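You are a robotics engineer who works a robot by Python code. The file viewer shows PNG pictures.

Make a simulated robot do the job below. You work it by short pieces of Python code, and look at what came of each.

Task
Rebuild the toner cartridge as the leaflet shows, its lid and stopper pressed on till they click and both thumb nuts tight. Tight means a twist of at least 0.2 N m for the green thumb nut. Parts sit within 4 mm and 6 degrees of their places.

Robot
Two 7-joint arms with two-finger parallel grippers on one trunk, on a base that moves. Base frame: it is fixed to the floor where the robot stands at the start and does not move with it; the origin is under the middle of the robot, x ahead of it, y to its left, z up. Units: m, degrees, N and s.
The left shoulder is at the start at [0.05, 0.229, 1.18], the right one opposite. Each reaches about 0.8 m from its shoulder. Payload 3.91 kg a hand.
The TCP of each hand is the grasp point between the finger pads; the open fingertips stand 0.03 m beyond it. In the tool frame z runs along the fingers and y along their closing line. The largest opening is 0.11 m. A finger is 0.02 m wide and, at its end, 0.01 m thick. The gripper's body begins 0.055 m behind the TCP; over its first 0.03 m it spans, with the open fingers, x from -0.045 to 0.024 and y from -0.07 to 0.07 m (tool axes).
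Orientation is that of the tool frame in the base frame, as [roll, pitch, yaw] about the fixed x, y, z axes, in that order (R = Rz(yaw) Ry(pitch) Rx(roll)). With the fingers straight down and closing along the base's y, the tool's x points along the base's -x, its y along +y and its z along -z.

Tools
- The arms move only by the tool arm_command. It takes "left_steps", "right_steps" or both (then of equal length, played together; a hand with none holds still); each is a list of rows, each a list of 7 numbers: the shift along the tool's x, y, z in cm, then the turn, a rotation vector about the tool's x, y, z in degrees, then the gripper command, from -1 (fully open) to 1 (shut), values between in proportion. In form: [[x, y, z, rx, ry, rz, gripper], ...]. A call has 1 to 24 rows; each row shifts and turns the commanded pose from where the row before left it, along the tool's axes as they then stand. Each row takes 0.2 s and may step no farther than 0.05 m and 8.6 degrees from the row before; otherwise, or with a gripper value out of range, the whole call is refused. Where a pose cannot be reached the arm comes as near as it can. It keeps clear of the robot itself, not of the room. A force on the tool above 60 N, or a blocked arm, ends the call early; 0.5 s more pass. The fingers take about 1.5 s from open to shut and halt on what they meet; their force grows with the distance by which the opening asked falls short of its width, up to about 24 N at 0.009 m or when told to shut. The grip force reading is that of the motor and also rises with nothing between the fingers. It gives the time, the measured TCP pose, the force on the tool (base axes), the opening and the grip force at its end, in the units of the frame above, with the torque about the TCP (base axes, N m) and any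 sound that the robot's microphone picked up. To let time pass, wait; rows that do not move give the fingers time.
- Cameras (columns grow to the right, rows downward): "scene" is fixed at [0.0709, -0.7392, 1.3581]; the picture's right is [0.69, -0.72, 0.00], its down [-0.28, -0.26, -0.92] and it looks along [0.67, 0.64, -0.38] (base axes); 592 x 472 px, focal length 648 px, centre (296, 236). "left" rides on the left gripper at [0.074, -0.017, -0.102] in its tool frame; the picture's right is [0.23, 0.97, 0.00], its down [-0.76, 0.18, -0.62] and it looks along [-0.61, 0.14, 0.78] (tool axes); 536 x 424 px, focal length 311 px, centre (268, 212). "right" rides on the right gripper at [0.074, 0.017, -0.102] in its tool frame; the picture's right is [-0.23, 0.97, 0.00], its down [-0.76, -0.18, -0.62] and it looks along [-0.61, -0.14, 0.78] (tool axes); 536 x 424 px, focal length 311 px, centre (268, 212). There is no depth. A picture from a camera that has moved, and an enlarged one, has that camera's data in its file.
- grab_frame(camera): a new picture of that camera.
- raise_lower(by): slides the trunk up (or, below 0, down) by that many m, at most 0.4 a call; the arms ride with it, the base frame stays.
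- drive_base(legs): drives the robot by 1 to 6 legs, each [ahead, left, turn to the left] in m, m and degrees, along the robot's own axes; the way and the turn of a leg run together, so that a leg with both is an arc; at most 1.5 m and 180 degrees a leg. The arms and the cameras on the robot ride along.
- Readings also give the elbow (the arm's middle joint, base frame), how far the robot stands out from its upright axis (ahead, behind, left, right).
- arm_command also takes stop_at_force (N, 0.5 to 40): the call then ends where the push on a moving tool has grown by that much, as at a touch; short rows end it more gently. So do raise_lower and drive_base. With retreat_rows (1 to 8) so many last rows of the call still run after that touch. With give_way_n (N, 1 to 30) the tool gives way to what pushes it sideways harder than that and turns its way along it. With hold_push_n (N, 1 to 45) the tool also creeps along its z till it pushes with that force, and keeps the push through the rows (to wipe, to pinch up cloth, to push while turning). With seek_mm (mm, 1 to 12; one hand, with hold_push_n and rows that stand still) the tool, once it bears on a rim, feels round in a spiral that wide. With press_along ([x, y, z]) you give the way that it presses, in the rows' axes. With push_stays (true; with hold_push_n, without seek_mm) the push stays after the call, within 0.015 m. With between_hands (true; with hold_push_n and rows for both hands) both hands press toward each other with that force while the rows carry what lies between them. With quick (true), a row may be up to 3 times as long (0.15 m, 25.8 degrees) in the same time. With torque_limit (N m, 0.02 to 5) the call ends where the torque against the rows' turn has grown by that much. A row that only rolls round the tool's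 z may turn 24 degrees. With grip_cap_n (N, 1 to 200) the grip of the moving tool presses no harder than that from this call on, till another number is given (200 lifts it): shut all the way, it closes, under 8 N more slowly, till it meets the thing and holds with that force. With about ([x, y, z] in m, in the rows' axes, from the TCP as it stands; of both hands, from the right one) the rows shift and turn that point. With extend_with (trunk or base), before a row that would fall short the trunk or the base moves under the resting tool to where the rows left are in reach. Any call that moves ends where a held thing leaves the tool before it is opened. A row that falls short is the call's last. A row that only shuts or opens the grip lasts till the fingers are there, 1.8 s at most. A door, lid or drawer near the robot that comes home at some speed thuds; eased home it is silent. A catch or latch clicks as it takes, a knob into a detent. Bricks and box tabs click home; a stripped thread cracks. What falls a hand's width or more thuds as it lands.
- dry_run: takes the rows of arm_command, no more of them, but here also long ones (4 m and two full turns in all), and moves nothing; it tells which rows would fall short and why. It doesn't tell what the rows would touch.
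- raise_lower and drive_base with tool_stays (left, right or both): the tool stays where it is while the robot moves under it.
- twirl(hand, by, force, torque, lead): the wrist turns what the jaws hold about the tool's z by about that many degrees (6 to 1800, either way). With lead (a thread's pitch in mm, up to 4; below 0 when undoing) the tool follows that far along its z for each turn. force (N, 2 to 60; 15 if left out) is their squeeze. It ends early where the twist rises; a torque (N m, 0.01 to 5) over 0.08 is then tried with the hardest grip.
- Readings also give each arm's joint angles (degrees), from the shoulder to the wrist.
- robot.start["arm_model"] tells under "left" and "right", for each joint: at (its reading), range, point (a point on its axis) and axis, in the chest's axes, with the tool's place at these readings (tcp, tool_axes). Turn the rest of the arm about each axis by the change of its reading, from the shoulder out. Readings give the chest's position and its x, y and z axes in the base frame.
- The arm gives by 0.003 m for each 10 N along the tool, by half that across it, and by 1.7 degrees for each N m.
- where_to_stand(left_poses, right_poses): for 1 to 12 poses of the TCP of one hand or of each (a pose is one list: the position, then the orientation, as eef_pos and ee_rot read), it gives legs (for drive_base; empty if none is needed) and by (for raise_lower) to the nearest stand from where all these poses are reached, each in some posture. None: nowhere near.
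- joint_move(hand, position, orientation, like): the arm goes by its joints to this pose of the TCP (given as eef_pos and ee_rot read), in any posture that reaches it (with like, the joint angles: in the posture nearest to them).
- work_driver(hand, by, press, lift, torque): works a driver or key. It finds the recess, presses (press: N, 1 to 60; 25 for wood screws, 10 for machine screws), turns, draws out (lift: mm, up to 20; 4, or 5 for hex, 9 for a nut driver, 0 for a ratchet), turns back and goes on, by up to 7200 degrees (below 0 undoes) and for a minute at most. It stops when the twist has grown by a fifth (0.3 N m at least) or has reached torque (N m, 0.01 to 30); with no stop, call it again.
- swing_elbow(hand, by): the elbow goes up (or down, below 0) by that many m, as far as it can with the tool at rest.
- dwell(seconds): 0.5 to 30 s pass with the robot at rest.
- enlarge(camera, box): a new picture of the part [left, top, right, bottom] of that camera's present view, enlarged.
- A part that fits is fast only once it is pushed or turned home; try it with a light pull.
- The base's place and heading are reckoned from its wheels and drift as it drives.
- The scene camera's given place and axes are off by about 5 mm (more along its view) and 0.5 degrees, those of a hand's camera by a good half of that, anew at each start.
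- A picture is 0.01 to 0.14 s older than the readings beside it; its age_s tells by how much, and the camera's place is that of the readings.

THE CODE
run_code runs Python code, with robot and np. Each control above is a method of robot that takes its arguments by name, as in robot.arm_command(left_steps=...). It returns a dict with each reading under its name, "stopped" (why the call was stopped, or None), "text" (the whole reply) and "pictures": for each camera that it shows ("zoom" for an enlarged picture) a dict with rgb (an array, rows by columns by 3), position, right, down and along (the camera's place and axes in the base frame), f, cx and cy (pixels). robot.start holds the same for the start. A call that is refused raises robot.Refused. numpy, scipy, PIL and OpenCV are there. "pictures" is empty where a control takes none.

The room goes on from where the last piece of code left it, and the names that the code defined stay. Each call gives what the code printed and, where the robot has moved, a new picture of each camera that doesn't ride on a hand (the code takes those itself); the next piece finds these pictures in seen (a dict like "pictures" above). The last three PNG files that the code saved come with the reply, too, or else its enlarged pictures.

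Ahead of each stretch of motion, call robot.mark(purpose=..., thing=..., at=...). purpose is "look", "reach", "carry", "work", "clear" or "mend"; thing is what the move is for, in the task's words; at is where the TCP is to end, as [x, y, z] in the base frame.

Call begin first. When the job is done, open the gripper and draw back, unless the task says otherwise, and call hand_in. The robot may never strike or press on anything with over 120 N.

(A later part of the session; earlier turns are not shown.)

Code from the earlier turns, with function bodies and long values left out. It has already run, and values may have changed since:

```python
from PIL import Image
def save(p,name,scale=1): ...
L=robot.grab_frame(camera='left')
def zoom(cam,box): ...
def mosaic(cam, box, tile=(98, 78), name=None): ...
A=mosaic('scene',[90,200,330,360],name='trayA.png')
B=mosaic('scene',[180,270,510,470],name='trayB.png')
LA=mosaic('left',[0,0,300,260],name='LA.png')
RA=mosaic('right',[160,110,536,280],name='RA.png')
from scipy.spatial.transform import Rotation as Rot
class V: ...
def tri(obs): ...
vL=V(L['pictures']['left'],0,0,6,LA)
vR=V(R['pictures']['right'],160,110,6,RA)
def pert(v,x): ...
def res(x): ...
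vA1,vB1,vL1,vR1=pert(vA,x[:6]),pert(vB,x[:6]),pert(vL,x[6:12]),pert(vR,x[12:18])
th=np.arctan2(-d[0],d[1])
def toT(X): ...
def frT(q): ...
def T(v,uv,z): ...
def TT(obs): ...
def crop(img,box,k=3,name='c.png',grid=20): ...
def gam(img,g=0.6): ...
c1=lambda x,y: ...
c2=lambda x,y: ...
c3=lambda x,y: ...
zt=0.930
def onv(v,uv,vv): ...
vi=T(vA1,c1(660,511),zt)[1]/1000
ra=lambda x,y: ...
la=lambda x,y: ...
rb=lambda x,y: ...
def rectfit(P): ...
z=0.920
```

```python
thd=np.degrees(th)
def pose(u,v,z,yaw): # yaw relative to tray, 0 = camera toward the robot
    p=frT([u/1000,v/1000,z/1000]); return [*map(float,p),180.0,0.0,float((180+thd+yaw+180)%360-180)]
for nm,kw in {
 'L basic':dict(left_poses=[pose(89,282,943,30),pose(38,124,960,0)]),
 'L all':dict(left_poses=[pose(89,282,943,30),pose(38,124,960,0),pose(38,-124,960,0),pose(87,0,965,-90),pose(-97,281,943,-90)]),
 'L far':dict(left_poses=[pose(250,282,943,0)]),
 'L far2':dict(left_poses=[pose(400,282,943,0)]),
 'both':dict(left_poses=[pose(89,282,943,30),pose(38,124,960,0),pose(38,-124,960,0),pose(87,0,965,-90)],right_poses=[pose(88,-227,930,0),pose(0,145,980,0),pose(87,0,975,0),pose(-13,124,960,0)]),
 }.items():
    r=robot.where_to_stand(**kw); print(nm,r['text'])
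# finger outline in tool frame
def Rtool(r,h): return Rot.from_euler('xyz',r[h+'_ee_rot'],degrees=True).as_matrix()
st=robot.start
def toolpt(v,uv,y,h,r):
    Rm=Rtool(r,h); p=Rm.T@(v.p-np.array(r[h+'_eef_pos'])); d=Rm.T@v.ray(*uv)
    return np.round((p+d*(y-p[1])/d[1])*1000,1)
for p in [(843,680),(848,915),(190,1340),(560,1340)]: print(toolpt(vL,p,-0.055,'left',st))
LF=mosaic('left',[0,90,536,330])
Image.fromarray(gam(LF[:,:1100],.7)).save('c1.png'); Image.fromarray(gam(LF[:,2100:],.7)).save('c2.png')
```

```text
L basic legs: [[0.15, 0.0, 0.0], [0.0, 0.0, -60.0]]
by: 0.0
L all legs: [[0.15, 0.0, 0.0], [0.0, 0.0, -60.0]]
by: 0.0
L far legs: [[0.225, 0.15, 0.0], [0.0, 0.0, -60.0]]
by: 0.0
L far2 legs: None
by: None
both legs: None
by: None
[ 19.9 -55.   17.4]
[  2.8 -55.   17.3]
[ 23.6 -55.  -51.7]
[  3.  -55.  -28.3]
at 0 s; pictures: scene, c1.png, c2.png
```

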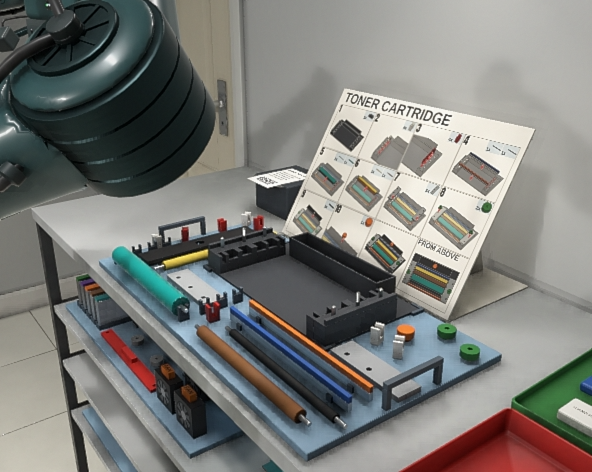

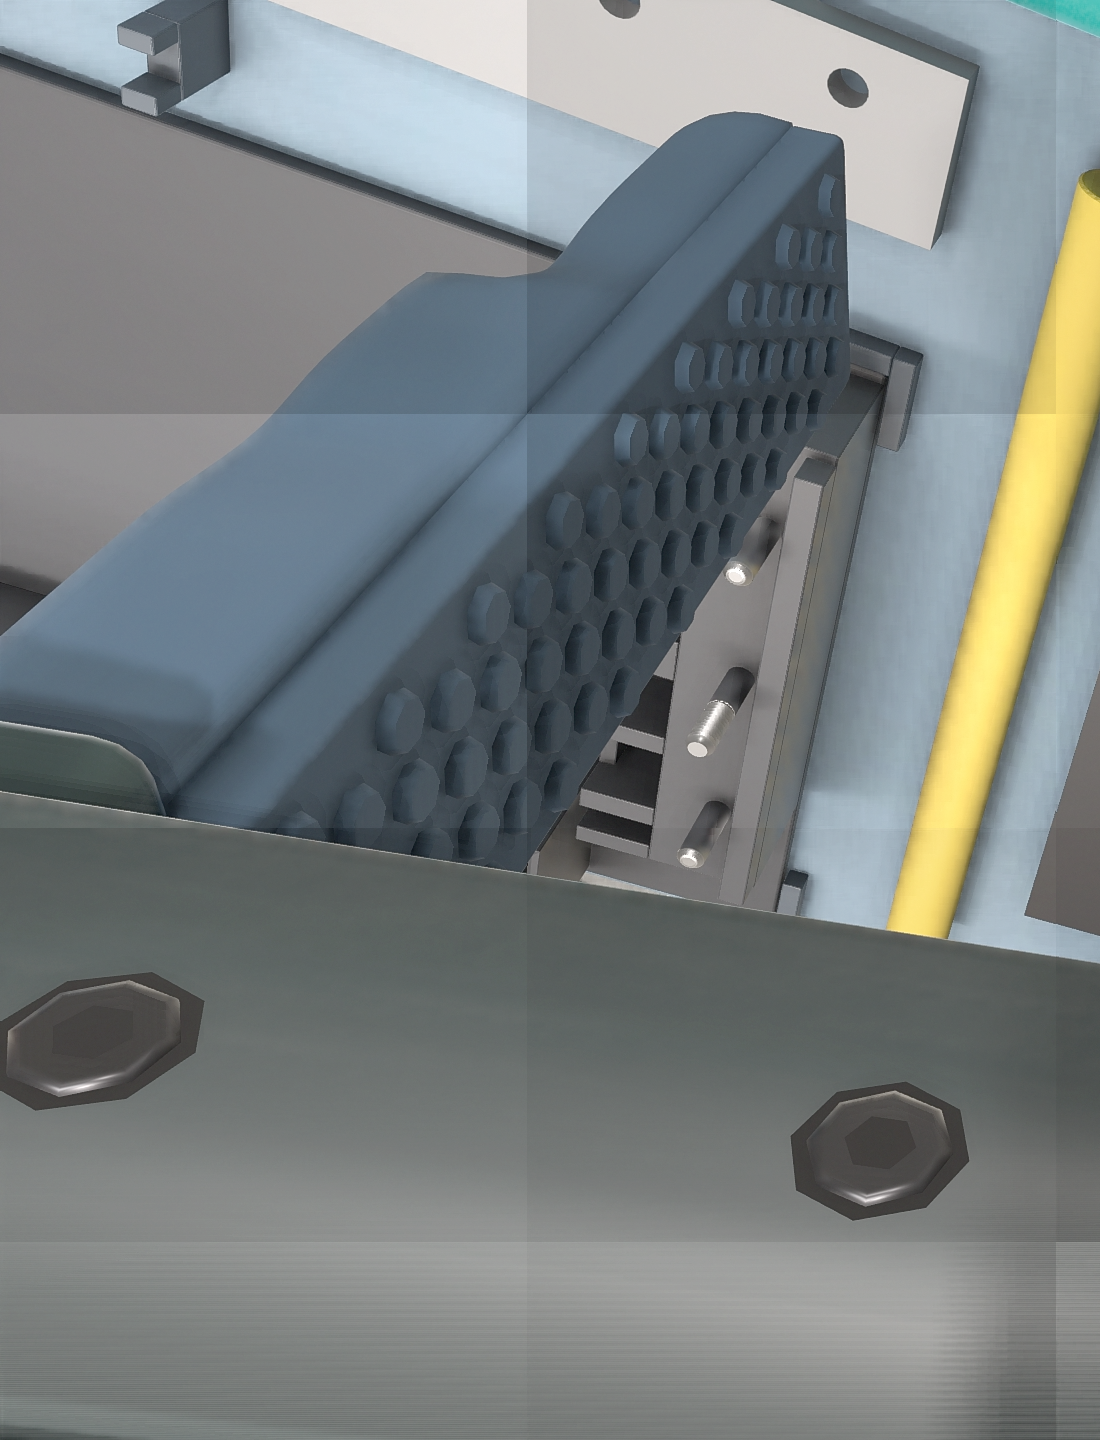

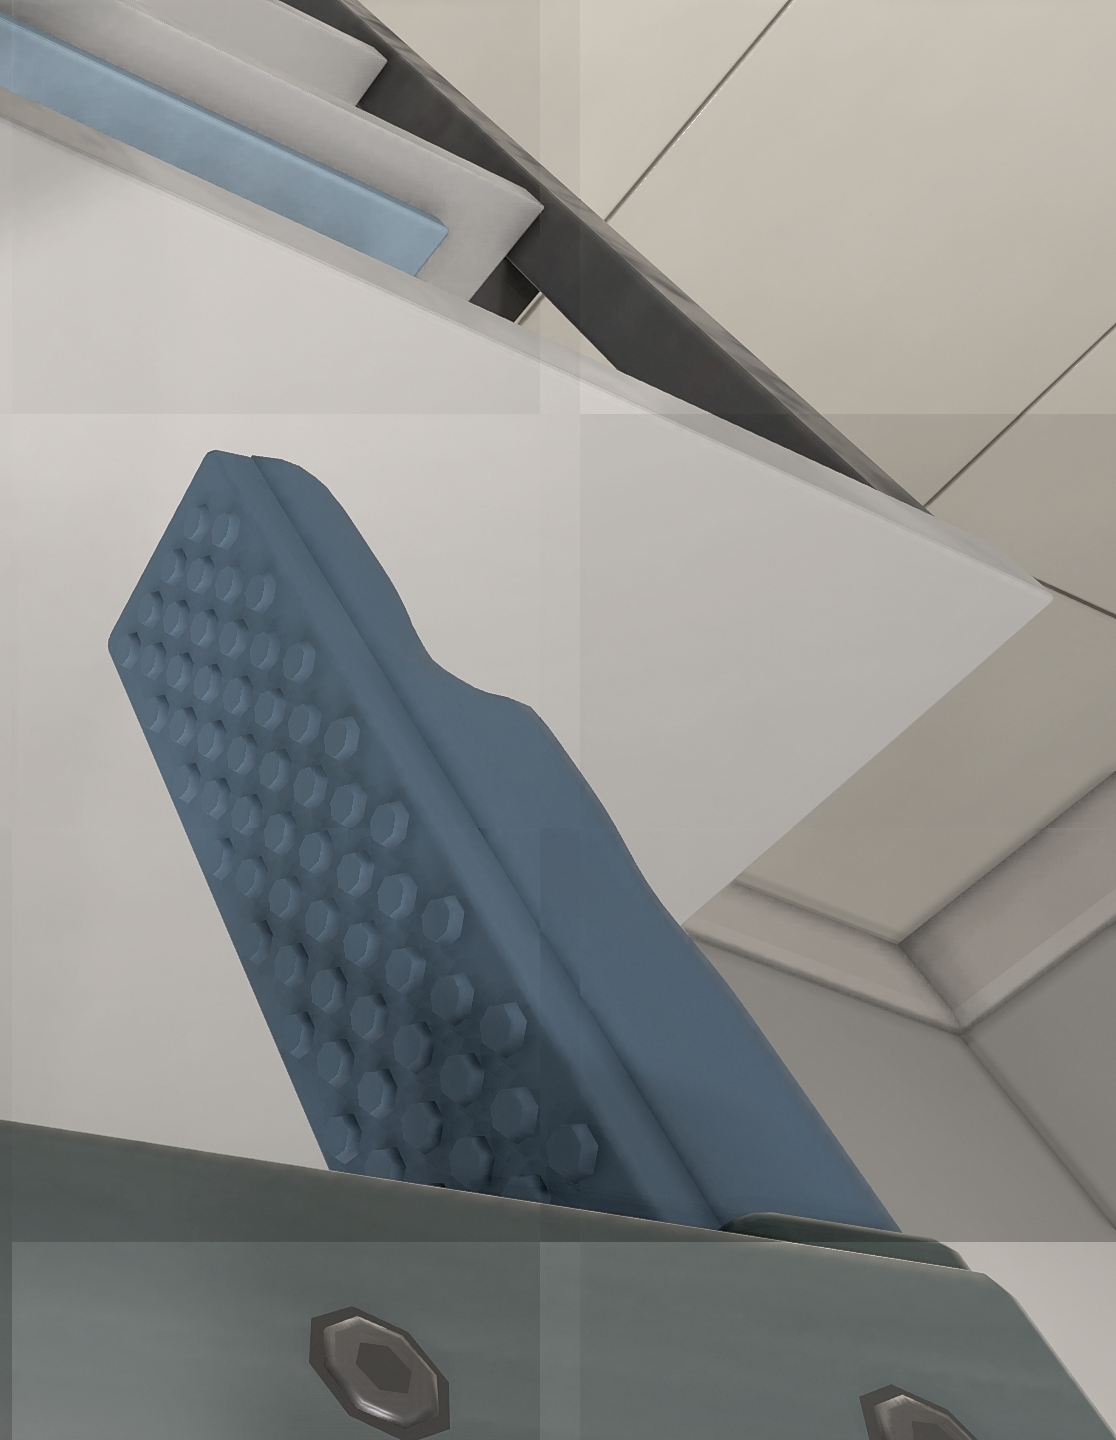

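```python
vLF=V(L['pictures']['left'],0,90,6,LF)
Rm=Rtool(st,'left'); pt=np.array(st['left_eef_pos'])
print('cam in tool',Rm.T@(vLF.p-pt)); print(Rm.T@vLF.R)
RmR=Rtool(st,'right'); ptR=np.array(st['right_eef_pos'])
print('cam in tool',RmR.T@(vR.p-ptR)); print(RmR.T@vR.R)
for y in (0.055,0.056,0.057):
    print(y,[toolpt(vLF,p,-y,'left',st) for p in [(844,137),(849,377)]],[toolpt(vLF,p,y,'left',st) for p in [(2312,449),(2207,645)]])
# intersect with z=30 plane
def toolz(v,uv,z,h,r):
    Rm=Rtool(r,h); p=Rm.T@(v.p-np.array(r[h+'_eef_pos'])); d=Rm.T@v.ray(*uv)
    return np.round((p+d*(z-p[2])/d[2])*1000,1)
def toolx(v,uv,x,h,r):
    Rm=Rtool(r,h); p=Rm.T@(v.p-np.array(r[h+'_eef_pos'])); d=Rm.T@v.ray(*uv)
    return np.round((p+d*(x-p[0])/d[0])*1000,1)
for z in (0.024,0.027,0.03):
    print(z,[toolz(vLF,p,z,'left',st) for p in [(844,137),(849,377),(2312,449),(2207,645)]])
    print(z,[toolz(vR,p,z,'right',st) for p in [(1367,33),(1366,265),(72,515)]])
print('outline')
for p in [(844,137),(792,123),(740,111),(700,120),(650,160),(600,215),(555,268),(500,277),(428,272),(330,355),(245,440),(100,555),(0,635),(180,795),(500,440)]:
    print(p,toolx(vLF,p,0.0135,'left',st))
```

```text
cam in tool [ 0.0748 -0.0175 -0.0998]
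[[ 0.2277 -0.7613 -0.6071]
 [ 0.9737  0.1779  0.1422]
 [-0.0003 -0.6235  0.7818]]
cam in tool [ 0.0733  0.0163 -0.1025]
[[-0.2281 -0.762  -0.6061]
 [ 0.9736 -0.1804 -0.1396]
 [-0.0029 -0.6219  0.7831]]
0.055 [array([ 20. , -55. ,  17.6]), array([  2.5, -55. ,  17.5])] [array([13.9, 55. , 31.8]), array([-6.1, 55. , 31.8])]
0.056 [array([ 18.6, -56. ,  20.7]), array([  0.6, -56. ,  20.6])] [array([13. , 56. , 33.6]), array([-7.2, 56. , 33.7])]
0.057 [array([ 17.1, -57. ,  23.8]), array([ -1.3, -57. ,  23.8])] [array([12.2, 57. , 35.5]), array([-8.4, 57. , 35.5])]
0.024 [array([ 17. , -57.1,  24. ]), array([ -1.5, -57.1,  24. ]), array([17.5, 50.7, 24. ]), array([-1.3, 50.7, 24. ])]
0.024 [array([13.9, 54.2, 24. ]), array([-4.5, 54.2, 24. ]), array([ -3.6, -50.5,  24. ])]
0.027 [array([ 15.6, -58. ,  27. ]), array([ -3.3, -58. ,  27. ]), array([16.1, 52.3, 27. ]), array([-3.2, 52.3, 27. ])]
0.027 [array([12.5, 55.1, 27. ]), array([-6.4, 55.1, 27. ]), array([ -5.4, -52.1,  27. ])]
0.03 [array([ 14.3, -59. ,  30. ]), array([ -5.2, -59. ,  30. ]), array([14.7, 54. , 30. ]), array([-5., 54., 30.])]
0.03 [array([11.1, 56. , 30. ]), array([-8.2, 56. , 30. ]), array([ -7.2, -53.6,  30. ])]
outline
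(844, 137) [ 13.5 -59.5  31.6]
(792, 123) [ 13.5 -63.2  32.1]
(740, 111) [ 13.5 -66.9  32.2]
(700, 120) [ 13.5 -68.6  29.4]
(650, 160) [ 13.5 -69.   21.8]
(600, 215) [ 13.5 -68.7  12.9]
(555, 268) [ 13.5 -68.2   5.4]
(500, 277) [ 13.5 -70.3   3.1]
(428, 272) [ 13.5 -73.8   2. ]
(330, 355) [ 13.5 -73.9  -8.4]
(245, 440) [ 13.5 -73.4 -17.4]
(100, 555) [ 13.5 -73.9 -28.1]
(0, 635) [ 13.5 -74.2 -34.4]
(180, 795) [ 13.5 -62.9 -42. ]
(500, 440) [ 13.5 -63.1 -13.3]
at 0 s; pictures: none, as the robot has not moved
```

```python
AM=robot.start['arm_model']
def fk(h,q,full=False):
    m=AM[h]; Rr=np.eye(3); t=np.zeros(3); P=[];Ax=[]
    for i in range(7):
        a=np.array(m['axis'][i]); a=a/np.linalg.norm(a); p=np.array(m['point'][i])
        P.append(Rr@p+t); Ax.append(Rr@a)
        Ri=Rot.from_rotvec(a*np.radians(q[i]-m['at'][i])).as_matrix()
        t=t+Rr@(p-Ri@p); Rr=Rr@Ri
    Rt=Rr@np.array(m['tool_axes']).T; pt=Rr@np.array(m['tcp'])+t
    return (pt,Rt,np.array(P),np.array(Ax)) if full else (pt,Rt)
def ik(h,p,Rm,q0,ez=None,it=150):
    q=np.array(q0,float); rg=np.array(AM[h]['range']); mid=rg.mean(1); half=(rg[:,1]-rg[:,0])/2
    for k in range(it):
        pt,Rt,P,Ax=fk(h,q,True)
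        e=np.r_[p-pt,0.3*Rot.from_matrix(Rm@Rt.T).as_rotvec()]
        J=np.vstack([np.cross(Ax,pt-P).T,0.3*Ax.T])
        Jp=J.T@np.linalg.inv(J@J.T+1e-5*np.eye(6))
        g=-((q-mid)/half)**5*0.3*(k<it-10)
        dq=Jp@e+(np.eye(7)-Jp@J)@g
        dq*=min(1,0.2/np.abs(dq).max()); q=np.clip(q+np.degrees(dq),rg[:,0],rg[:,1])
    return q,np.linalg.norm(e),P[3]
def Rz(a): return Rot.from_euler('z',a,degrees=True).as_matrix()
RD=np.diag([-1.,1,-1])
targets={'W3':(3.6,-182,943,21),'W4':(3.6,-222,943,37),'W1':(-97,281,943,87),'W2':(89,282,943,30),'R3':(96,251,943,22),'R4':(-143,-2,943,-4.5),'R2':(34,280,943,87),
'pL1':(-39,124,960,0),'pR4':(38,-124,960,0),'pR1':(-39,-124,990,0),'blue':(-121,-144,935,90),'brown':(-177,-143,930,90),'drum':(-176,143,935,90),'drumUp':(-176,143,1020,90),'yel':(-16,191,928,0),
'pblue':(56,0,960,90),'pl2':(-46,-230,926,90),'plR':(0,-136,970,180),'plR0':(0,-136,970,0),'nut1':(73,-278,930,60),'nutR':(0,-145,980,60),'lid':(-37,234,930,0),'plid':(87,0,965,90)}
def evalstand(u0,v0,psi,zc,verbose=False):
    out=[]
    for n,(u,v,z,y) in targets.items():
        p=Rz(-psi)@np.array([u/1000-u0,v/1000-v0,z/1000-zc]); Rm=Rz(y-psi)@RD
        q0=np.array(AM['left']['at']); q0[6]+=y-psi
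        q,e,el=ik('left',p,Rm,q0,it=60)
        elT=Rz(psi)@el+[u0,v0,zc]
        if verbose: print(n,np.round(q),round(e,4),np.round(elT,2),np.round(p,2))
evalstand(-0.535,-0.17,-25,1.24,True)
```

```text
W3 [ 80.  43. -95.  91. -97.  78. -85.] 0.0 [-0.1   0.09  1.2 ] [ 0.49  0.22 -0.3 ]
W4 [ 81.  36. -96.  86. -96.  78. -67.] 0.0 [-0.09  0.06  1.2 ] [ 0.51  0.18 -0.3 ]
W1 [ 47. 113. -85. 103. -80.  53. -81.] 0.0 [-0.34  0.31  1.31] [ 0.21  0.59 -0.3 ]
W2 [  63.   79.  -78.   55.  -86.   75. -151.] 0.0 [-0.2   0.26  1.21] [ 0.37  0.67 -0.3 ]
R3 [  64.   78.  -79.   58.  -87.   76. -153.] 0.0 [-0.2   0.25  1.21] [ 0.39  0.65 -0.3 ]
R4 [  56.   84.  -80.  135. -110.   76. -107.] 0.0 [-0.22  0.28  1.21] [ 0.28  0.32 -0.3 ]
R2 [ 55.  91. -77.  73. -83.  70. -87.] 0.0 [-0.25  0.29  1.24] [ 0.33  0.65 -0.3 ]
pL1 [  55.   95.  -74.  110.  -94.   71. -138.] 0.0 [-0.26  0.3   1.25] [ 0.33  0.48 -0.28]
pR4 [  82.   51.  -94.   89.  -95.   79. -116.] 0.0 [-0.11  0.13  1.21] [ 0.5   0.28 -0.28]
pR1 [  85.   57.  -95.  109.  -96.   82. -102.] 0.0 [-0.12  0.16  1.22] [ 0.43  0.25 -0.25]
blue [  74.   54.  -95.  121. -107.   80.    4.] 0.0 [-0.12  0.15  1.18] [ 0.36  0.2  -0.3 ]
brown [  72.   53.  -97.  130. -112.   81.   15.] 0.0 [-0.12  0.15  1.17] [ 0.31  0.18 -0.31]
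drum [  40.  114.  -81.  134. -105.   49.  -38.] 0.0 [-0.33  0.31  1.32] [ 0.19  0.44 -0.3 ]
drumUp [ 54. 124. -75. 139. -89.  65. -48.] 0.0 [-0.39  0.31  1.34] [ 0.19  0.44 -0.22]
yel [  50.   95.  -76.   97.  -90.   64. -152.] 0.0 [-0.26  0.3   1.25] [ 0.32  0.55 -0.31]
pblue [ 76.  67. -87.  90. -96.  80. -41.] 0.0 [-0.15  0.21  1.21] [ 0.46  0.4  -0.28]
pl2 [  79.   36.  -97.   95. -100.   77.   -5.] 0.0 [-0.09  0.06  1.19] [ 0.47  0.15 -0.31]
plR [ 82.  52. -94.  98. -96.  81.  72.] 0.0 [-0.11  0.14  1.21] [ 0.47  0.26 -0.27]
plR0 [  83.   52.  -95.   98.  -96.   80. -108.] 0.0 [-0.11  0.14  1.21] [ 0.47  0.26 -0.27]
nut1 [ 80.  19. -95.  53. -93.  78. -60.] 0.0 [-0.09 -0.03  1.18] [ 0.6   0.16 -0.31]
nutR [ 84.  51. -95.  98. -95.  81. -47.] 0.0 [-0.11  0.13  1.22] [ 0.47  0.25 -0.26]
lid [  49.  101.  -79.   97.  -86.   60. -159.] 0.0 [-0.29  0.31  1.27] [ 0.28  0.58 -0.31]
plid [ 78.  63. -89.  82. -94.  80. -46.] 0.0 [-0.14  0.19  1.21] [ 0.49  0.42 -0.28]
at 0 s; pictures: none, as the robot has not moved
```

```python
qr=np.array(AM['right']['at'])
for tgt,yw,q0 in [((0.27,-0.29,0.76),-60,[0,12,-10,85,0,90,-110]),((0.27,-0.29,0.76),-90,[0,12,-10,85,0,90,-90]),((0.25,-0.29,0.76),-50,[0,12,-20,85,-10,90,-110])]:
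    p=np.array(tgt)-[0,0,1.18]
    q,e,el=ik('right',p,Rz(yw)@RD,q0,it=11)
    q,e,el=ik('right',p,Rz(yw)@RD,q,it=10)
    print(np.round(q),e,el+[0,0,1.18])
    for s in np.linspace(0,1,7):
        pt_,Rt,P,Ax=fk('right',qr+(q-qr)*s,True); print('   ',np.round(pt_+[0,0,1.18],2),np.round(toT(pt_+[0,0,1.18]),2),np.round(Rt[:,2],2),np.round(P[3]+[0,0,1.18],2))
```

```text
[  -4.   60.  -34.  124. -136.   80.  -74.] 3.904436025118854e-16 [ 0.0561 -0.4914  1.0139]
    [ 0.37 -0.19  1.24] [-0.32 -0.13  1.24] [-0.  0. -1.] [ 0.25 -0.43  1.29]
    [ 0.41 -0.19  1.15] [-0.29 -0.12  1.15] [-0.03  0.08 -1.  ] [ 0.27 -0.44  1.22]
    [ 0.42 -0.2   1.05] [-0.27 -0.13  1.05] [-0.03  0.14 -0.99] [ 0.26 -0.45  1.14]
    [ 0.41 -0.21  0.96] [-0.28 -0.14  0.96] [-0.03  0.16 -0.99] [ 0.23 -0.46  1.08]
    [ 0.38 -0.23  0.88] [-0.3  -0.17  0.88] [-0.02  0.14 -0.99] [ 0.18 -0.47  1.04]
    [ 0.33 -0.26  0.81] [-0.35 -0.2   0.81] [-0.01  0.08 -1.  ] [ 0.12 -0.48  1.01]
    [ 0.27 -0.29  0.76] [-0.4  -0.25  0.76] [ 0. -0. -1.] [ 0.06 -0.49  1.01]
[  -3.   61.  -35.  124. -136.   80.  -43.] 2.3949064326437353e-16 [ 0.0589 -0.4933  1.017 ]
    [ 0.37 -0.19  1.24] [-0.32 -0.13  1.24] [-0.  0. -1.] [ 0.25 -0.43  1.29]
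    [ 0.41 -0.19  1.15] [-0.29 -0.12  1.15] [-0.03  0.08 -1.  ] [ 0.27 -0.44  1.22]
    [ 0.42 -0.2   1.05] [-0.27 -0.13  1.05] [-0.03  0.14 -0.99] [ 0.26 -0.46  1.14]
    [ 0.41 -0.21  0.96] [-0.28 -0.14  0.96] [-0.03  0.16 -0.99] [ 0.23 -0.47  1.08]
    [ 0.38 -0.23  0.88] [-0.3  -0.17  0.88] [-0.02  0.14 -0.99] [ 0.18 -0.48  1.04]
    [ 0.33 -0.26  0.81] [-0.35 -0.2   0.81] [-0.01  0.08 -1.  ] [ 0.12 -0.48  1.02]
    [ 0.27 -0.29  0.76] [-0.4  -0.25  0.76] [ 0. -0. -1.] [ 0.06 -0.49  1.02]
[  -6.   63.  -35.  126. -137.   77.  -81.] 3.0596882661592662e-16 [ 0.0507 -0.5007  1.0293]
    [ 0.37 -0.19  1.24] [-0.32 -0.13  1.24] [-0.  0. -1.] [ 0.25 -0.43  1.29]
    [ 0.41 -0.19  1.14] [-0.29 -0.13  1.14] [-0.03  0.08 -1.  ] [ 0.27 -0.45  1.22]
    [ 0.42 -0.2   1.05] [-0.27 -0.13  1.05] [-0.04  0.14 -0.99] [ 0.26 -0.46  1.14]
    [ 0.4  -0.22  0.95] [-0.28 -0.15  0.95] [-0.03  0.16 -0.99] [ 0.22 -0.47  1.08]
    [ 0.37 -0.24  0.87] [-0.32 -0.18  0.87] [-0.02  0.13 -0.99] [ 0.17 -0.48  1.04]
    [ 0.31 -0.26  0.8 ] [-0.36 -0.21  0.8 ] [-0.01  0.07 -1.  ] [ 0.11 -0.49  1.02]
    [ 0.25 -0.29  0.76] [-0.42 -0.25  0.76] [ 0. -0. -1.] [ 0.05 -0.5   1.03]
at 0 s; pictures: none, as the robot has not moved
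```

```python
from scipy.spatial.transform import Slerp
def gcmd(w): return float(np.clip(1-2*w/110.0,-1,1))
CMD={h:[np.array(st[h+'_eef_pos']),Rtool(st,h),-1.0] for h in ('left','right')}
LAST=st
def resync(h,r):
    CMD[h][0]=np.array(r[h+'_eef_pos']); CMD[h][1]=Rtool(r,h)
def poses2rows(h,P,Rs,G):
    p,Rm=CMD[h][0],CMD[h][1]; rows=[]
    for pi,Ri,g in zip(P,Rs,G):
        rows.append([*map(float,Rm.T@(pi-p)*100),*map(float,Rot.from_matrix(Rm.T@Ri).as_rotvec(degrees=True)),float(g)]); p,Rm=pi,Ri
    return rows
def ease(n):
    t=np.linspace(0,1,n+1)[1:]
    a=0.25 if n>=6 else 0.0
    if a==0: return t
    vmax=1/(1-a)
    return np.where(t<a,vmax*t**2/(2*a),np.where(t>1-a,1-vmax*(1-t)**2/(2*a),vmax*(t-a/2)))
def line(h,p1,R1,g=None,step=0.04,astep=8.0,n=None):
    p0,R0,g0=CMD[h]; g=g0 if g is None else g
    ang=np.linalg.norm(Rot.from_matrix(R0.T@R1).as_rotvec(degrees=True))
    if n is None:
        n=max(1,int(np.ceil(max(np.linalg.norm(p1-p0)/step,ang/astep))))
        if n>=5: n=int(np.ceil(n/0.75))
    s=ease(n); sl=Slerp([0,1],Rot.from_matrix([R0,R1]))
    return [p0+(p1-p0)*k for k in s],[sl(min(1,k)).as_matrix() for k in s],[g]*n
P,Rs,G=line('right',np.array([0.23,-0.30,0.77]),Rz(-50)@RD,step=0.045)
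rows=poses2rows('right',P,Rs,G); print(len(rows))
print(robot.dry_run(right_steps=rows)['text'])
```

```text
16
every row is in reach
at 0 s; pictures: scene
```

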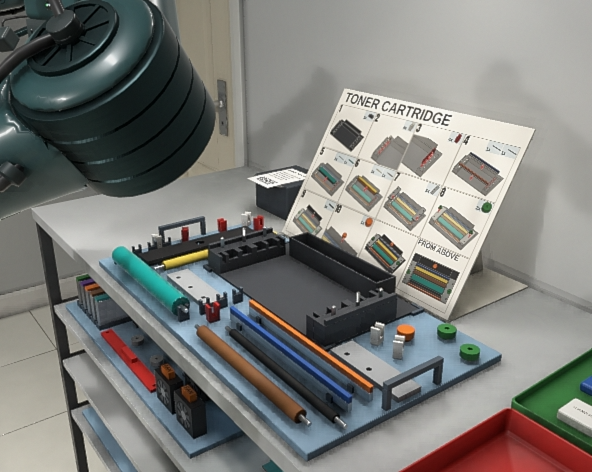

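```python
def brief(r,h='left'):
    ks=['t',h+'_eef_pos',h+'_ee_rot',h+'_ft_force',h+'_ft_torque',h+'_grip_width',h+'_gripper_force',h+'_joint angles','stopped']
    print(' | '.join(f"{k.replace(h+'_','')}: {r.get(k)}" for k in ks))
SC0=mosaic('scene',[0,60,592,472])
robot.mark(purpose='clear',thing='idle right arm, out of the way of the toner cartridge',at=[0.23,-0.30,0.77])
r=robot.arm_command(right_steps=rows); CMD['right'][:2]=[P[-1],Rs[-1]]
print(r['text']); LAST=r
```

```text
t: 3.5
left_eef_pos: [0.5272, 0.1687, 1.1586]
left_ee_rot: [180.0, 0.0, 180.0]
left_ft_force: [-0.9, 0.2, 0.5]
left_ft_torque: [0.01, 0.01, -0.02]
left_grip_width: 0.1099
left_gripper_force: 0.0
left_joint angles: [109.9, 29.9, -91.0, 75.0, -75.5, 103.0, -133.4]
left_elbow: [0.3141, 0.3673, 1.2758]
right_eef_pos: [0.2304, -0.3004, 0.7708]
right_ee_rot: [179.9, -0.3, 130.2]
right_ft_force: [0.5, -0.2, -0.2]
right_ft_torque: [0.0, 0.01, -0.01]
right_grip_width: 0.1104
right_gripper_force: 0.1
right_joint angles: [62.7, 76.4, -115.4, 130.3, -133.7, 57.9, -61.7]
right_elbow: [0.1263, -0.5233, 1.1301]
right joints allow a turn about the tool's z of: [240.0, -120.0]
trunk travel left (down, up): [-0.4, 0.103]
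robot x, y, heading: [-0.0001, -0.0013, -0.3]
stands out: [0.575, 0.295, 0.429, 0.592]
chest position: [-0.0003, -0.0002, 1.1815]
chest axes: [[1.0, 0.0, 0.0], [0.0, 1.0, 0.0], [0.0, 0.0, 1.0]]
at 4 s; pictures: scene, 145_zoom.png, 146_zoom.png, 147_zoom.png
```

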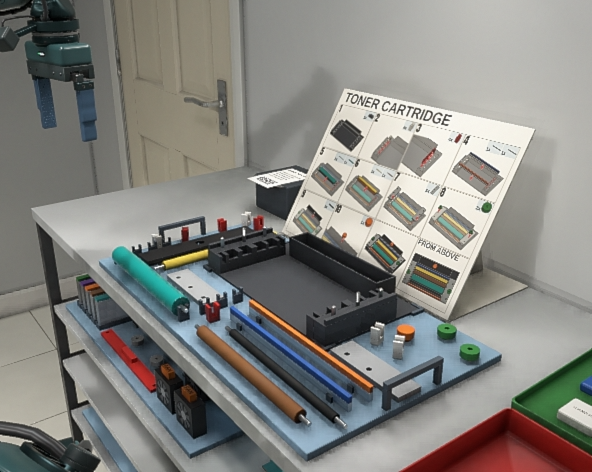

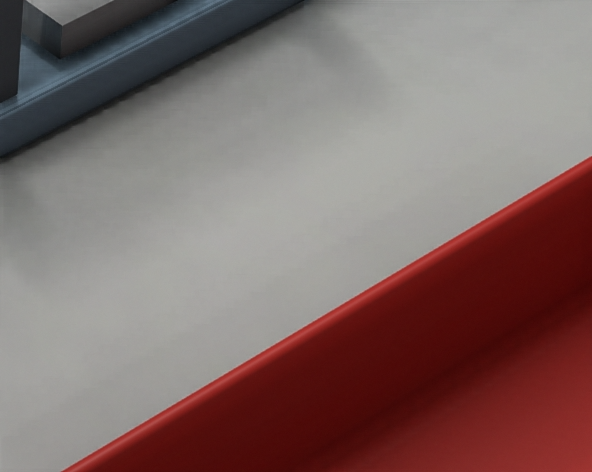

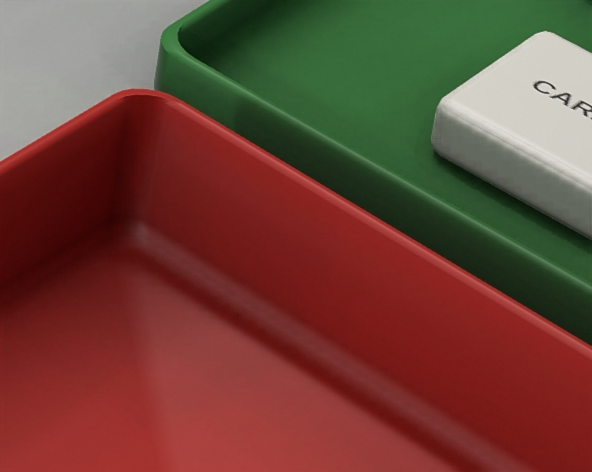

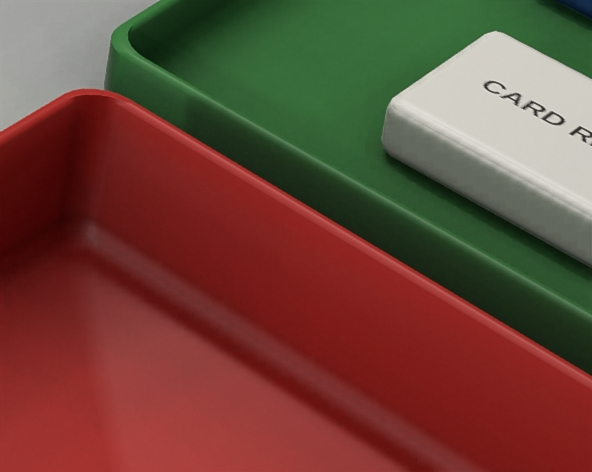

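```python
pr=robot.grab_frame(camera='right')['pictures']['right']; save(pr,'c1.png',2)
vr=V(pr); print(vr.proj([0.07,-0.74,0.0]),vr.proj([0.07,-0.74,0.3]),vr.proj([0.29,0,0.2]),vr.proj([0.2,-0.2,0.2]))
G0=mosaic('scene',[0,0,130,150],name='c2.png')
```

```text
[154.237  134.6882] [115.3976 191.4163] [ 406.8857 -185.1435] [280.1017 -53.9926]
at 4 s; pictures: c1.png, c2.png
```

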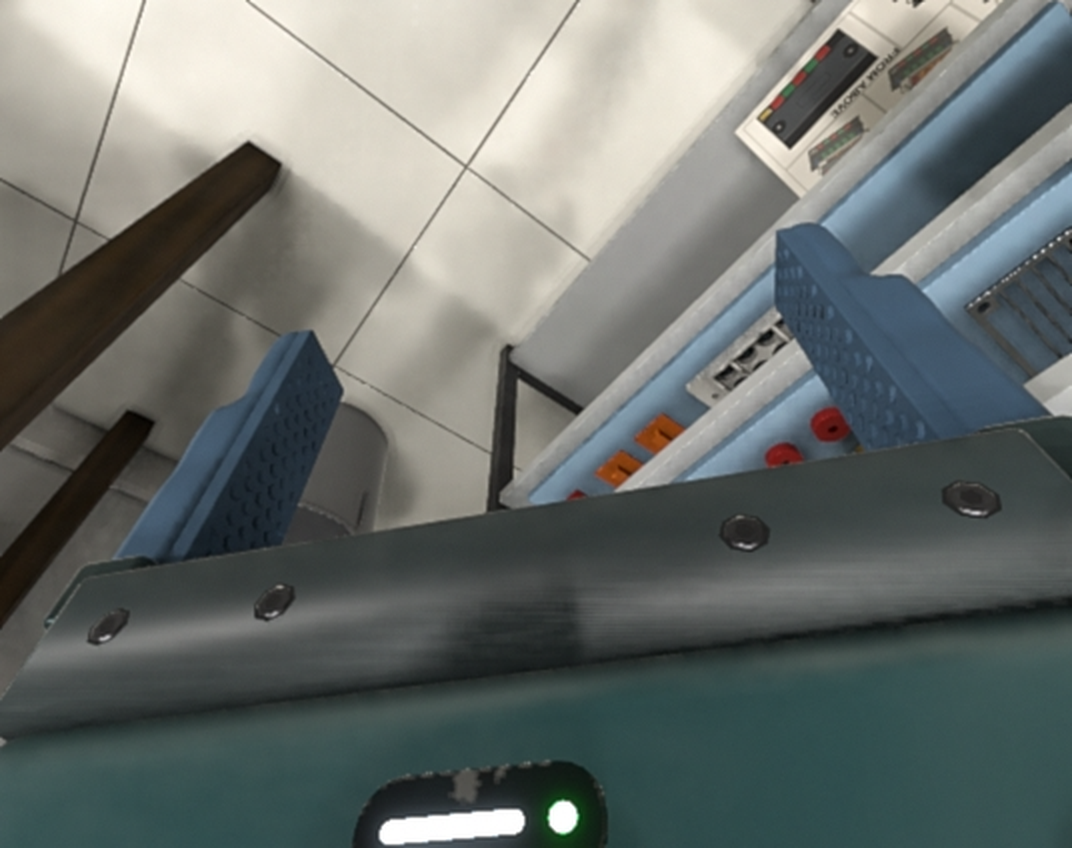

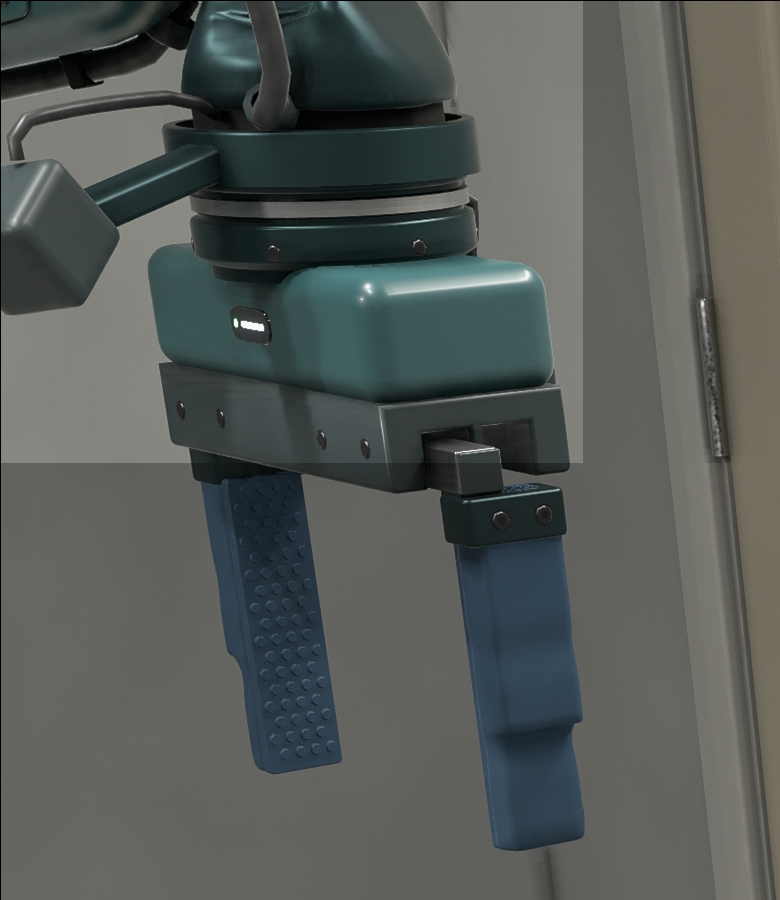

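```python
for nm,uv in {'leg1a':(250/2,141/2),'leg1b':(281/2,163/2),'leg2':(152/2,420/2),'leg2a':(126/2,410/2),'bench leg':(508/2,346/2)}.items():
    X=vr.at(*uv,0.0); print(nm,X,toT(X))
# height up to which leg 1 is seen
X=vr.at(281/2,163/2,0.0)
for z in (0.2,0.4,0.5,0.6,0.7): print(z,vr.proj([X[0],X[1],z])*2)
print('stand',frT([-0.54,-0.17,0]))
# bottom shelf edge
for z in (0.05,0.1,0.15): print(z,toT(vr.at(600/2,260/2,z)),toT(vr.at(800/2,20/2,z)))
```

```text
leg1a [-0.0443 -0.596   0.    ] [-0.6568 -0.6022  0.    ]
leg1b [-0.0015 -0.6053  0.    ] [-0.6131 -0.6038  0.    ]
leg2 [-0.1064 -1.1517  0.    ] [-0.6192 -1.1601  0.    ]
leg2a [-0.1498 -1.1488  0.    ] [-0.6624 -1.165   0.    ]
bench leg [ 0.3933 -0.7238  0.    ] [-0.2035 -0.6503  0.    ]
0.2 [221.6677 215.8173]
0.4 [126.6897 300.3662]
0.5 [ 54.0209 365.0555]
0.6 [-49.8497 457.5206]
0.7 [-210.5113  600.5407]
stand [ 0.1474 -0.1914  0.    ]
0.05 [-0.1986 -0.4335  0.05  ] [-0.2064 -0.0846  0.05  ]
0.1 [-0.2159 -0.4195  0.1   ] [-0.2233 -0.0917  0.1   ]
0.15 [-0.2333 -0.4055  0.15  ] [-0.2402 -0.0989  0.15  ]
at 4 s; pictures: none, as the robot has not moved
```

```python
robot.mark(purpose='clear',thing='idle right arm, tucked in for the drive',at=[0.23,-0.30,0.84])
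r=robot.swing_elbow(hand='right',by=-0.2)
print(r['stopped'],r['right_elbow'],r['right_joint angles'],r['stands out'])
robot.mark(purpose='reach',thing='white bushing',at=[0.527,0.169,1.23])
r=robot.raise_lower(by=0.07); print(r['text']); LAST=r
```

```text
None [-0.0421, -0.4321, 0.9606] [-27.7, 41.2, -4.1, 130.6, -146.5, 92.7, -102.1] [0.575, 0.295, 0.429, 0.504]
t: 8.1
left_eef_pos: [0.5271, 0.167, 1.2269]
left_ee_rot: [180.0, 0.0, -179.9]
left_ft_force: [-0.3, -0.2, -0.3]
left_ft_torque: [0.01, 0.0, -0.01]
left_grip_width: 0.1099
left_gripper_force: 0.0
left_joint angles: [110.1, 29.8, -90.8, 74.6, -75.4, 103.4, -133.5]
left_elbow: [0.31, 0.3658, 1.3441]
right_eef_pos: [0.2298, -0.2999, 0.8414]
right_ee_rot: [179.8, 0.1, 130.2]
right_ft_force: [0.4, -0.1, -0.3]
right_ft_torque: [0.06, 0.02, -0.01]
right_grip_width: 0.1104
right_gripper_force: 0.1
right_joint angles: [-27.7, 40.8, -3.7, 131.0, -146.7, 93.3, -102.4]
right_elbow: [-0.0404, -0.4303, 1.0296]
trunk travel left (down, up): [-0.47, 0.033]
robot x, y, heading: [-0.0001, -0.0013, -0.3]
stands out: [0.575, 0.295, 0.428, 0.503]
chest position: [-0.0017, -0.0001, 1.2474]
chest axes: [[1.0, 0.0, -0.0002], [0.0, 1.0, 0.0], [0.0002, 0.0, 1.0]]
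at 8 s; pictures: scene
```

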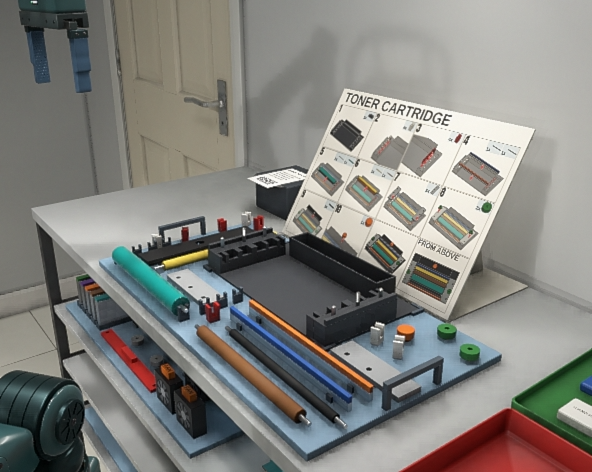

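```python
print(robot.where_to_stand(left_poses=[[-1.3,0.3,0.95,180,0,0]])['text'])
for u,v in [(200,0),(260,0),(290,0),(320,0),(260,-200),(290,-200),(280,100)]:
    r=robot.where_to_stand(left_poses=[pose(u,v,943,0)])
    lg=r.get('legs')
    print(u,v,lg,r.get('by'), None if not lg else toT([lg[0][0],lg[0][1],0]))
```

```text
legs: None
by: None
200 0 [[0.15, -0.15, 0.0], [0.0, 0.0, -60.0]] -0.1 [-0.5448 -0.1288  0.    ]
260 0 [[0.225, 0.15, 0.0], [0.0, 0.0, -90.0]] -0.1 [-0.5242  0.1798  0.    ]
290 0 None None None
320 0 None None None
260 -200 [[0.15, -0.3, 0.0], [0.0, 0.0, -90.0]] -0.1 [-0.5181 -0.2764  0.    ]
290 -200 [[0.15, -0.3, 0.0], [0.0, 0.0, -90.0]] -0.1 [-0.5181 -0.2764  0.    ]
280 100 [[0.225, 0.15, 0.0], [0.0, 0.0, -90.0]] -0.1 [-0.5242  0.1798  0.    ]
at 8 s; pictures: scene
```

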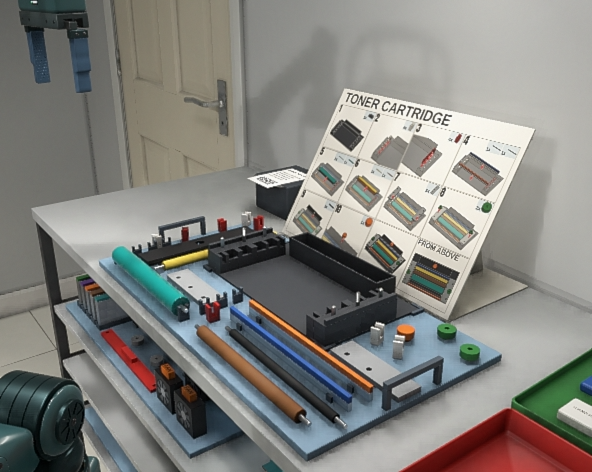

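```python
robot.mark(purpose='reach',thing='white bushing',at=[0.678,-0.345,1.227])
r=robot.drive_base(legs=[[0,0,-35.0],[0.226,-0.063,0]]); print(r['text']); LAST=r
pl=robot.grab_frame(camera='left')['pictures']['left']; save(pl,'c1.png',2)
```

```text
t: 11.8
left_eef_pos: [0.6845, -0.3163, 1.2274]
left_ee_rot: [-180.0, 0.0, 147.2]
left_ft_force: [0.1, 0.1, 0.9]
left_ft_torque: [-0.02, 0.0, 0.02]
left_grip_width: 0.1099
left_gripper_force: 0.1
left_joint angles: [110.1, 29.7, -90.8, 74.5, -75.4, 103.4, -133.6]
left_elbow: [0.6103, -0.0351, 1.3444]
right_eef_pos: [0.1805, -0.5484, 0.8417]
right_ee_rot: [179.9, 0.0, 97.3]
right_ft_force: [0.3, 0.5, -0.1]
right_ft_torque: [0.0, -0.04, -0.03]
right_grip_width: 0.1104
right_gripper_force: 0.1
right_joint angles: [-27.7, 40.9, -3.7, 131.0, -146.7, 93.3, -102.4]
right_elbow: [-0.1154, -0.5106, 1.0319]
trunk travel left (down, up): [-0.467, 0.036]
robot x, y, heading: [0.1503, -0.1685, -32.8]
stands out: [0.575, 0.295, 0.428, 0.503]
chest position: [0.1527, -0.1713, 1.2472]
chest axes: [[0.8398, -0.5429, -0.0005], [0.5429, 0.8398, 0.0], [0.0004, -0.0003, 1.0]]
at 12 s; pictures: scene, c1.png
```

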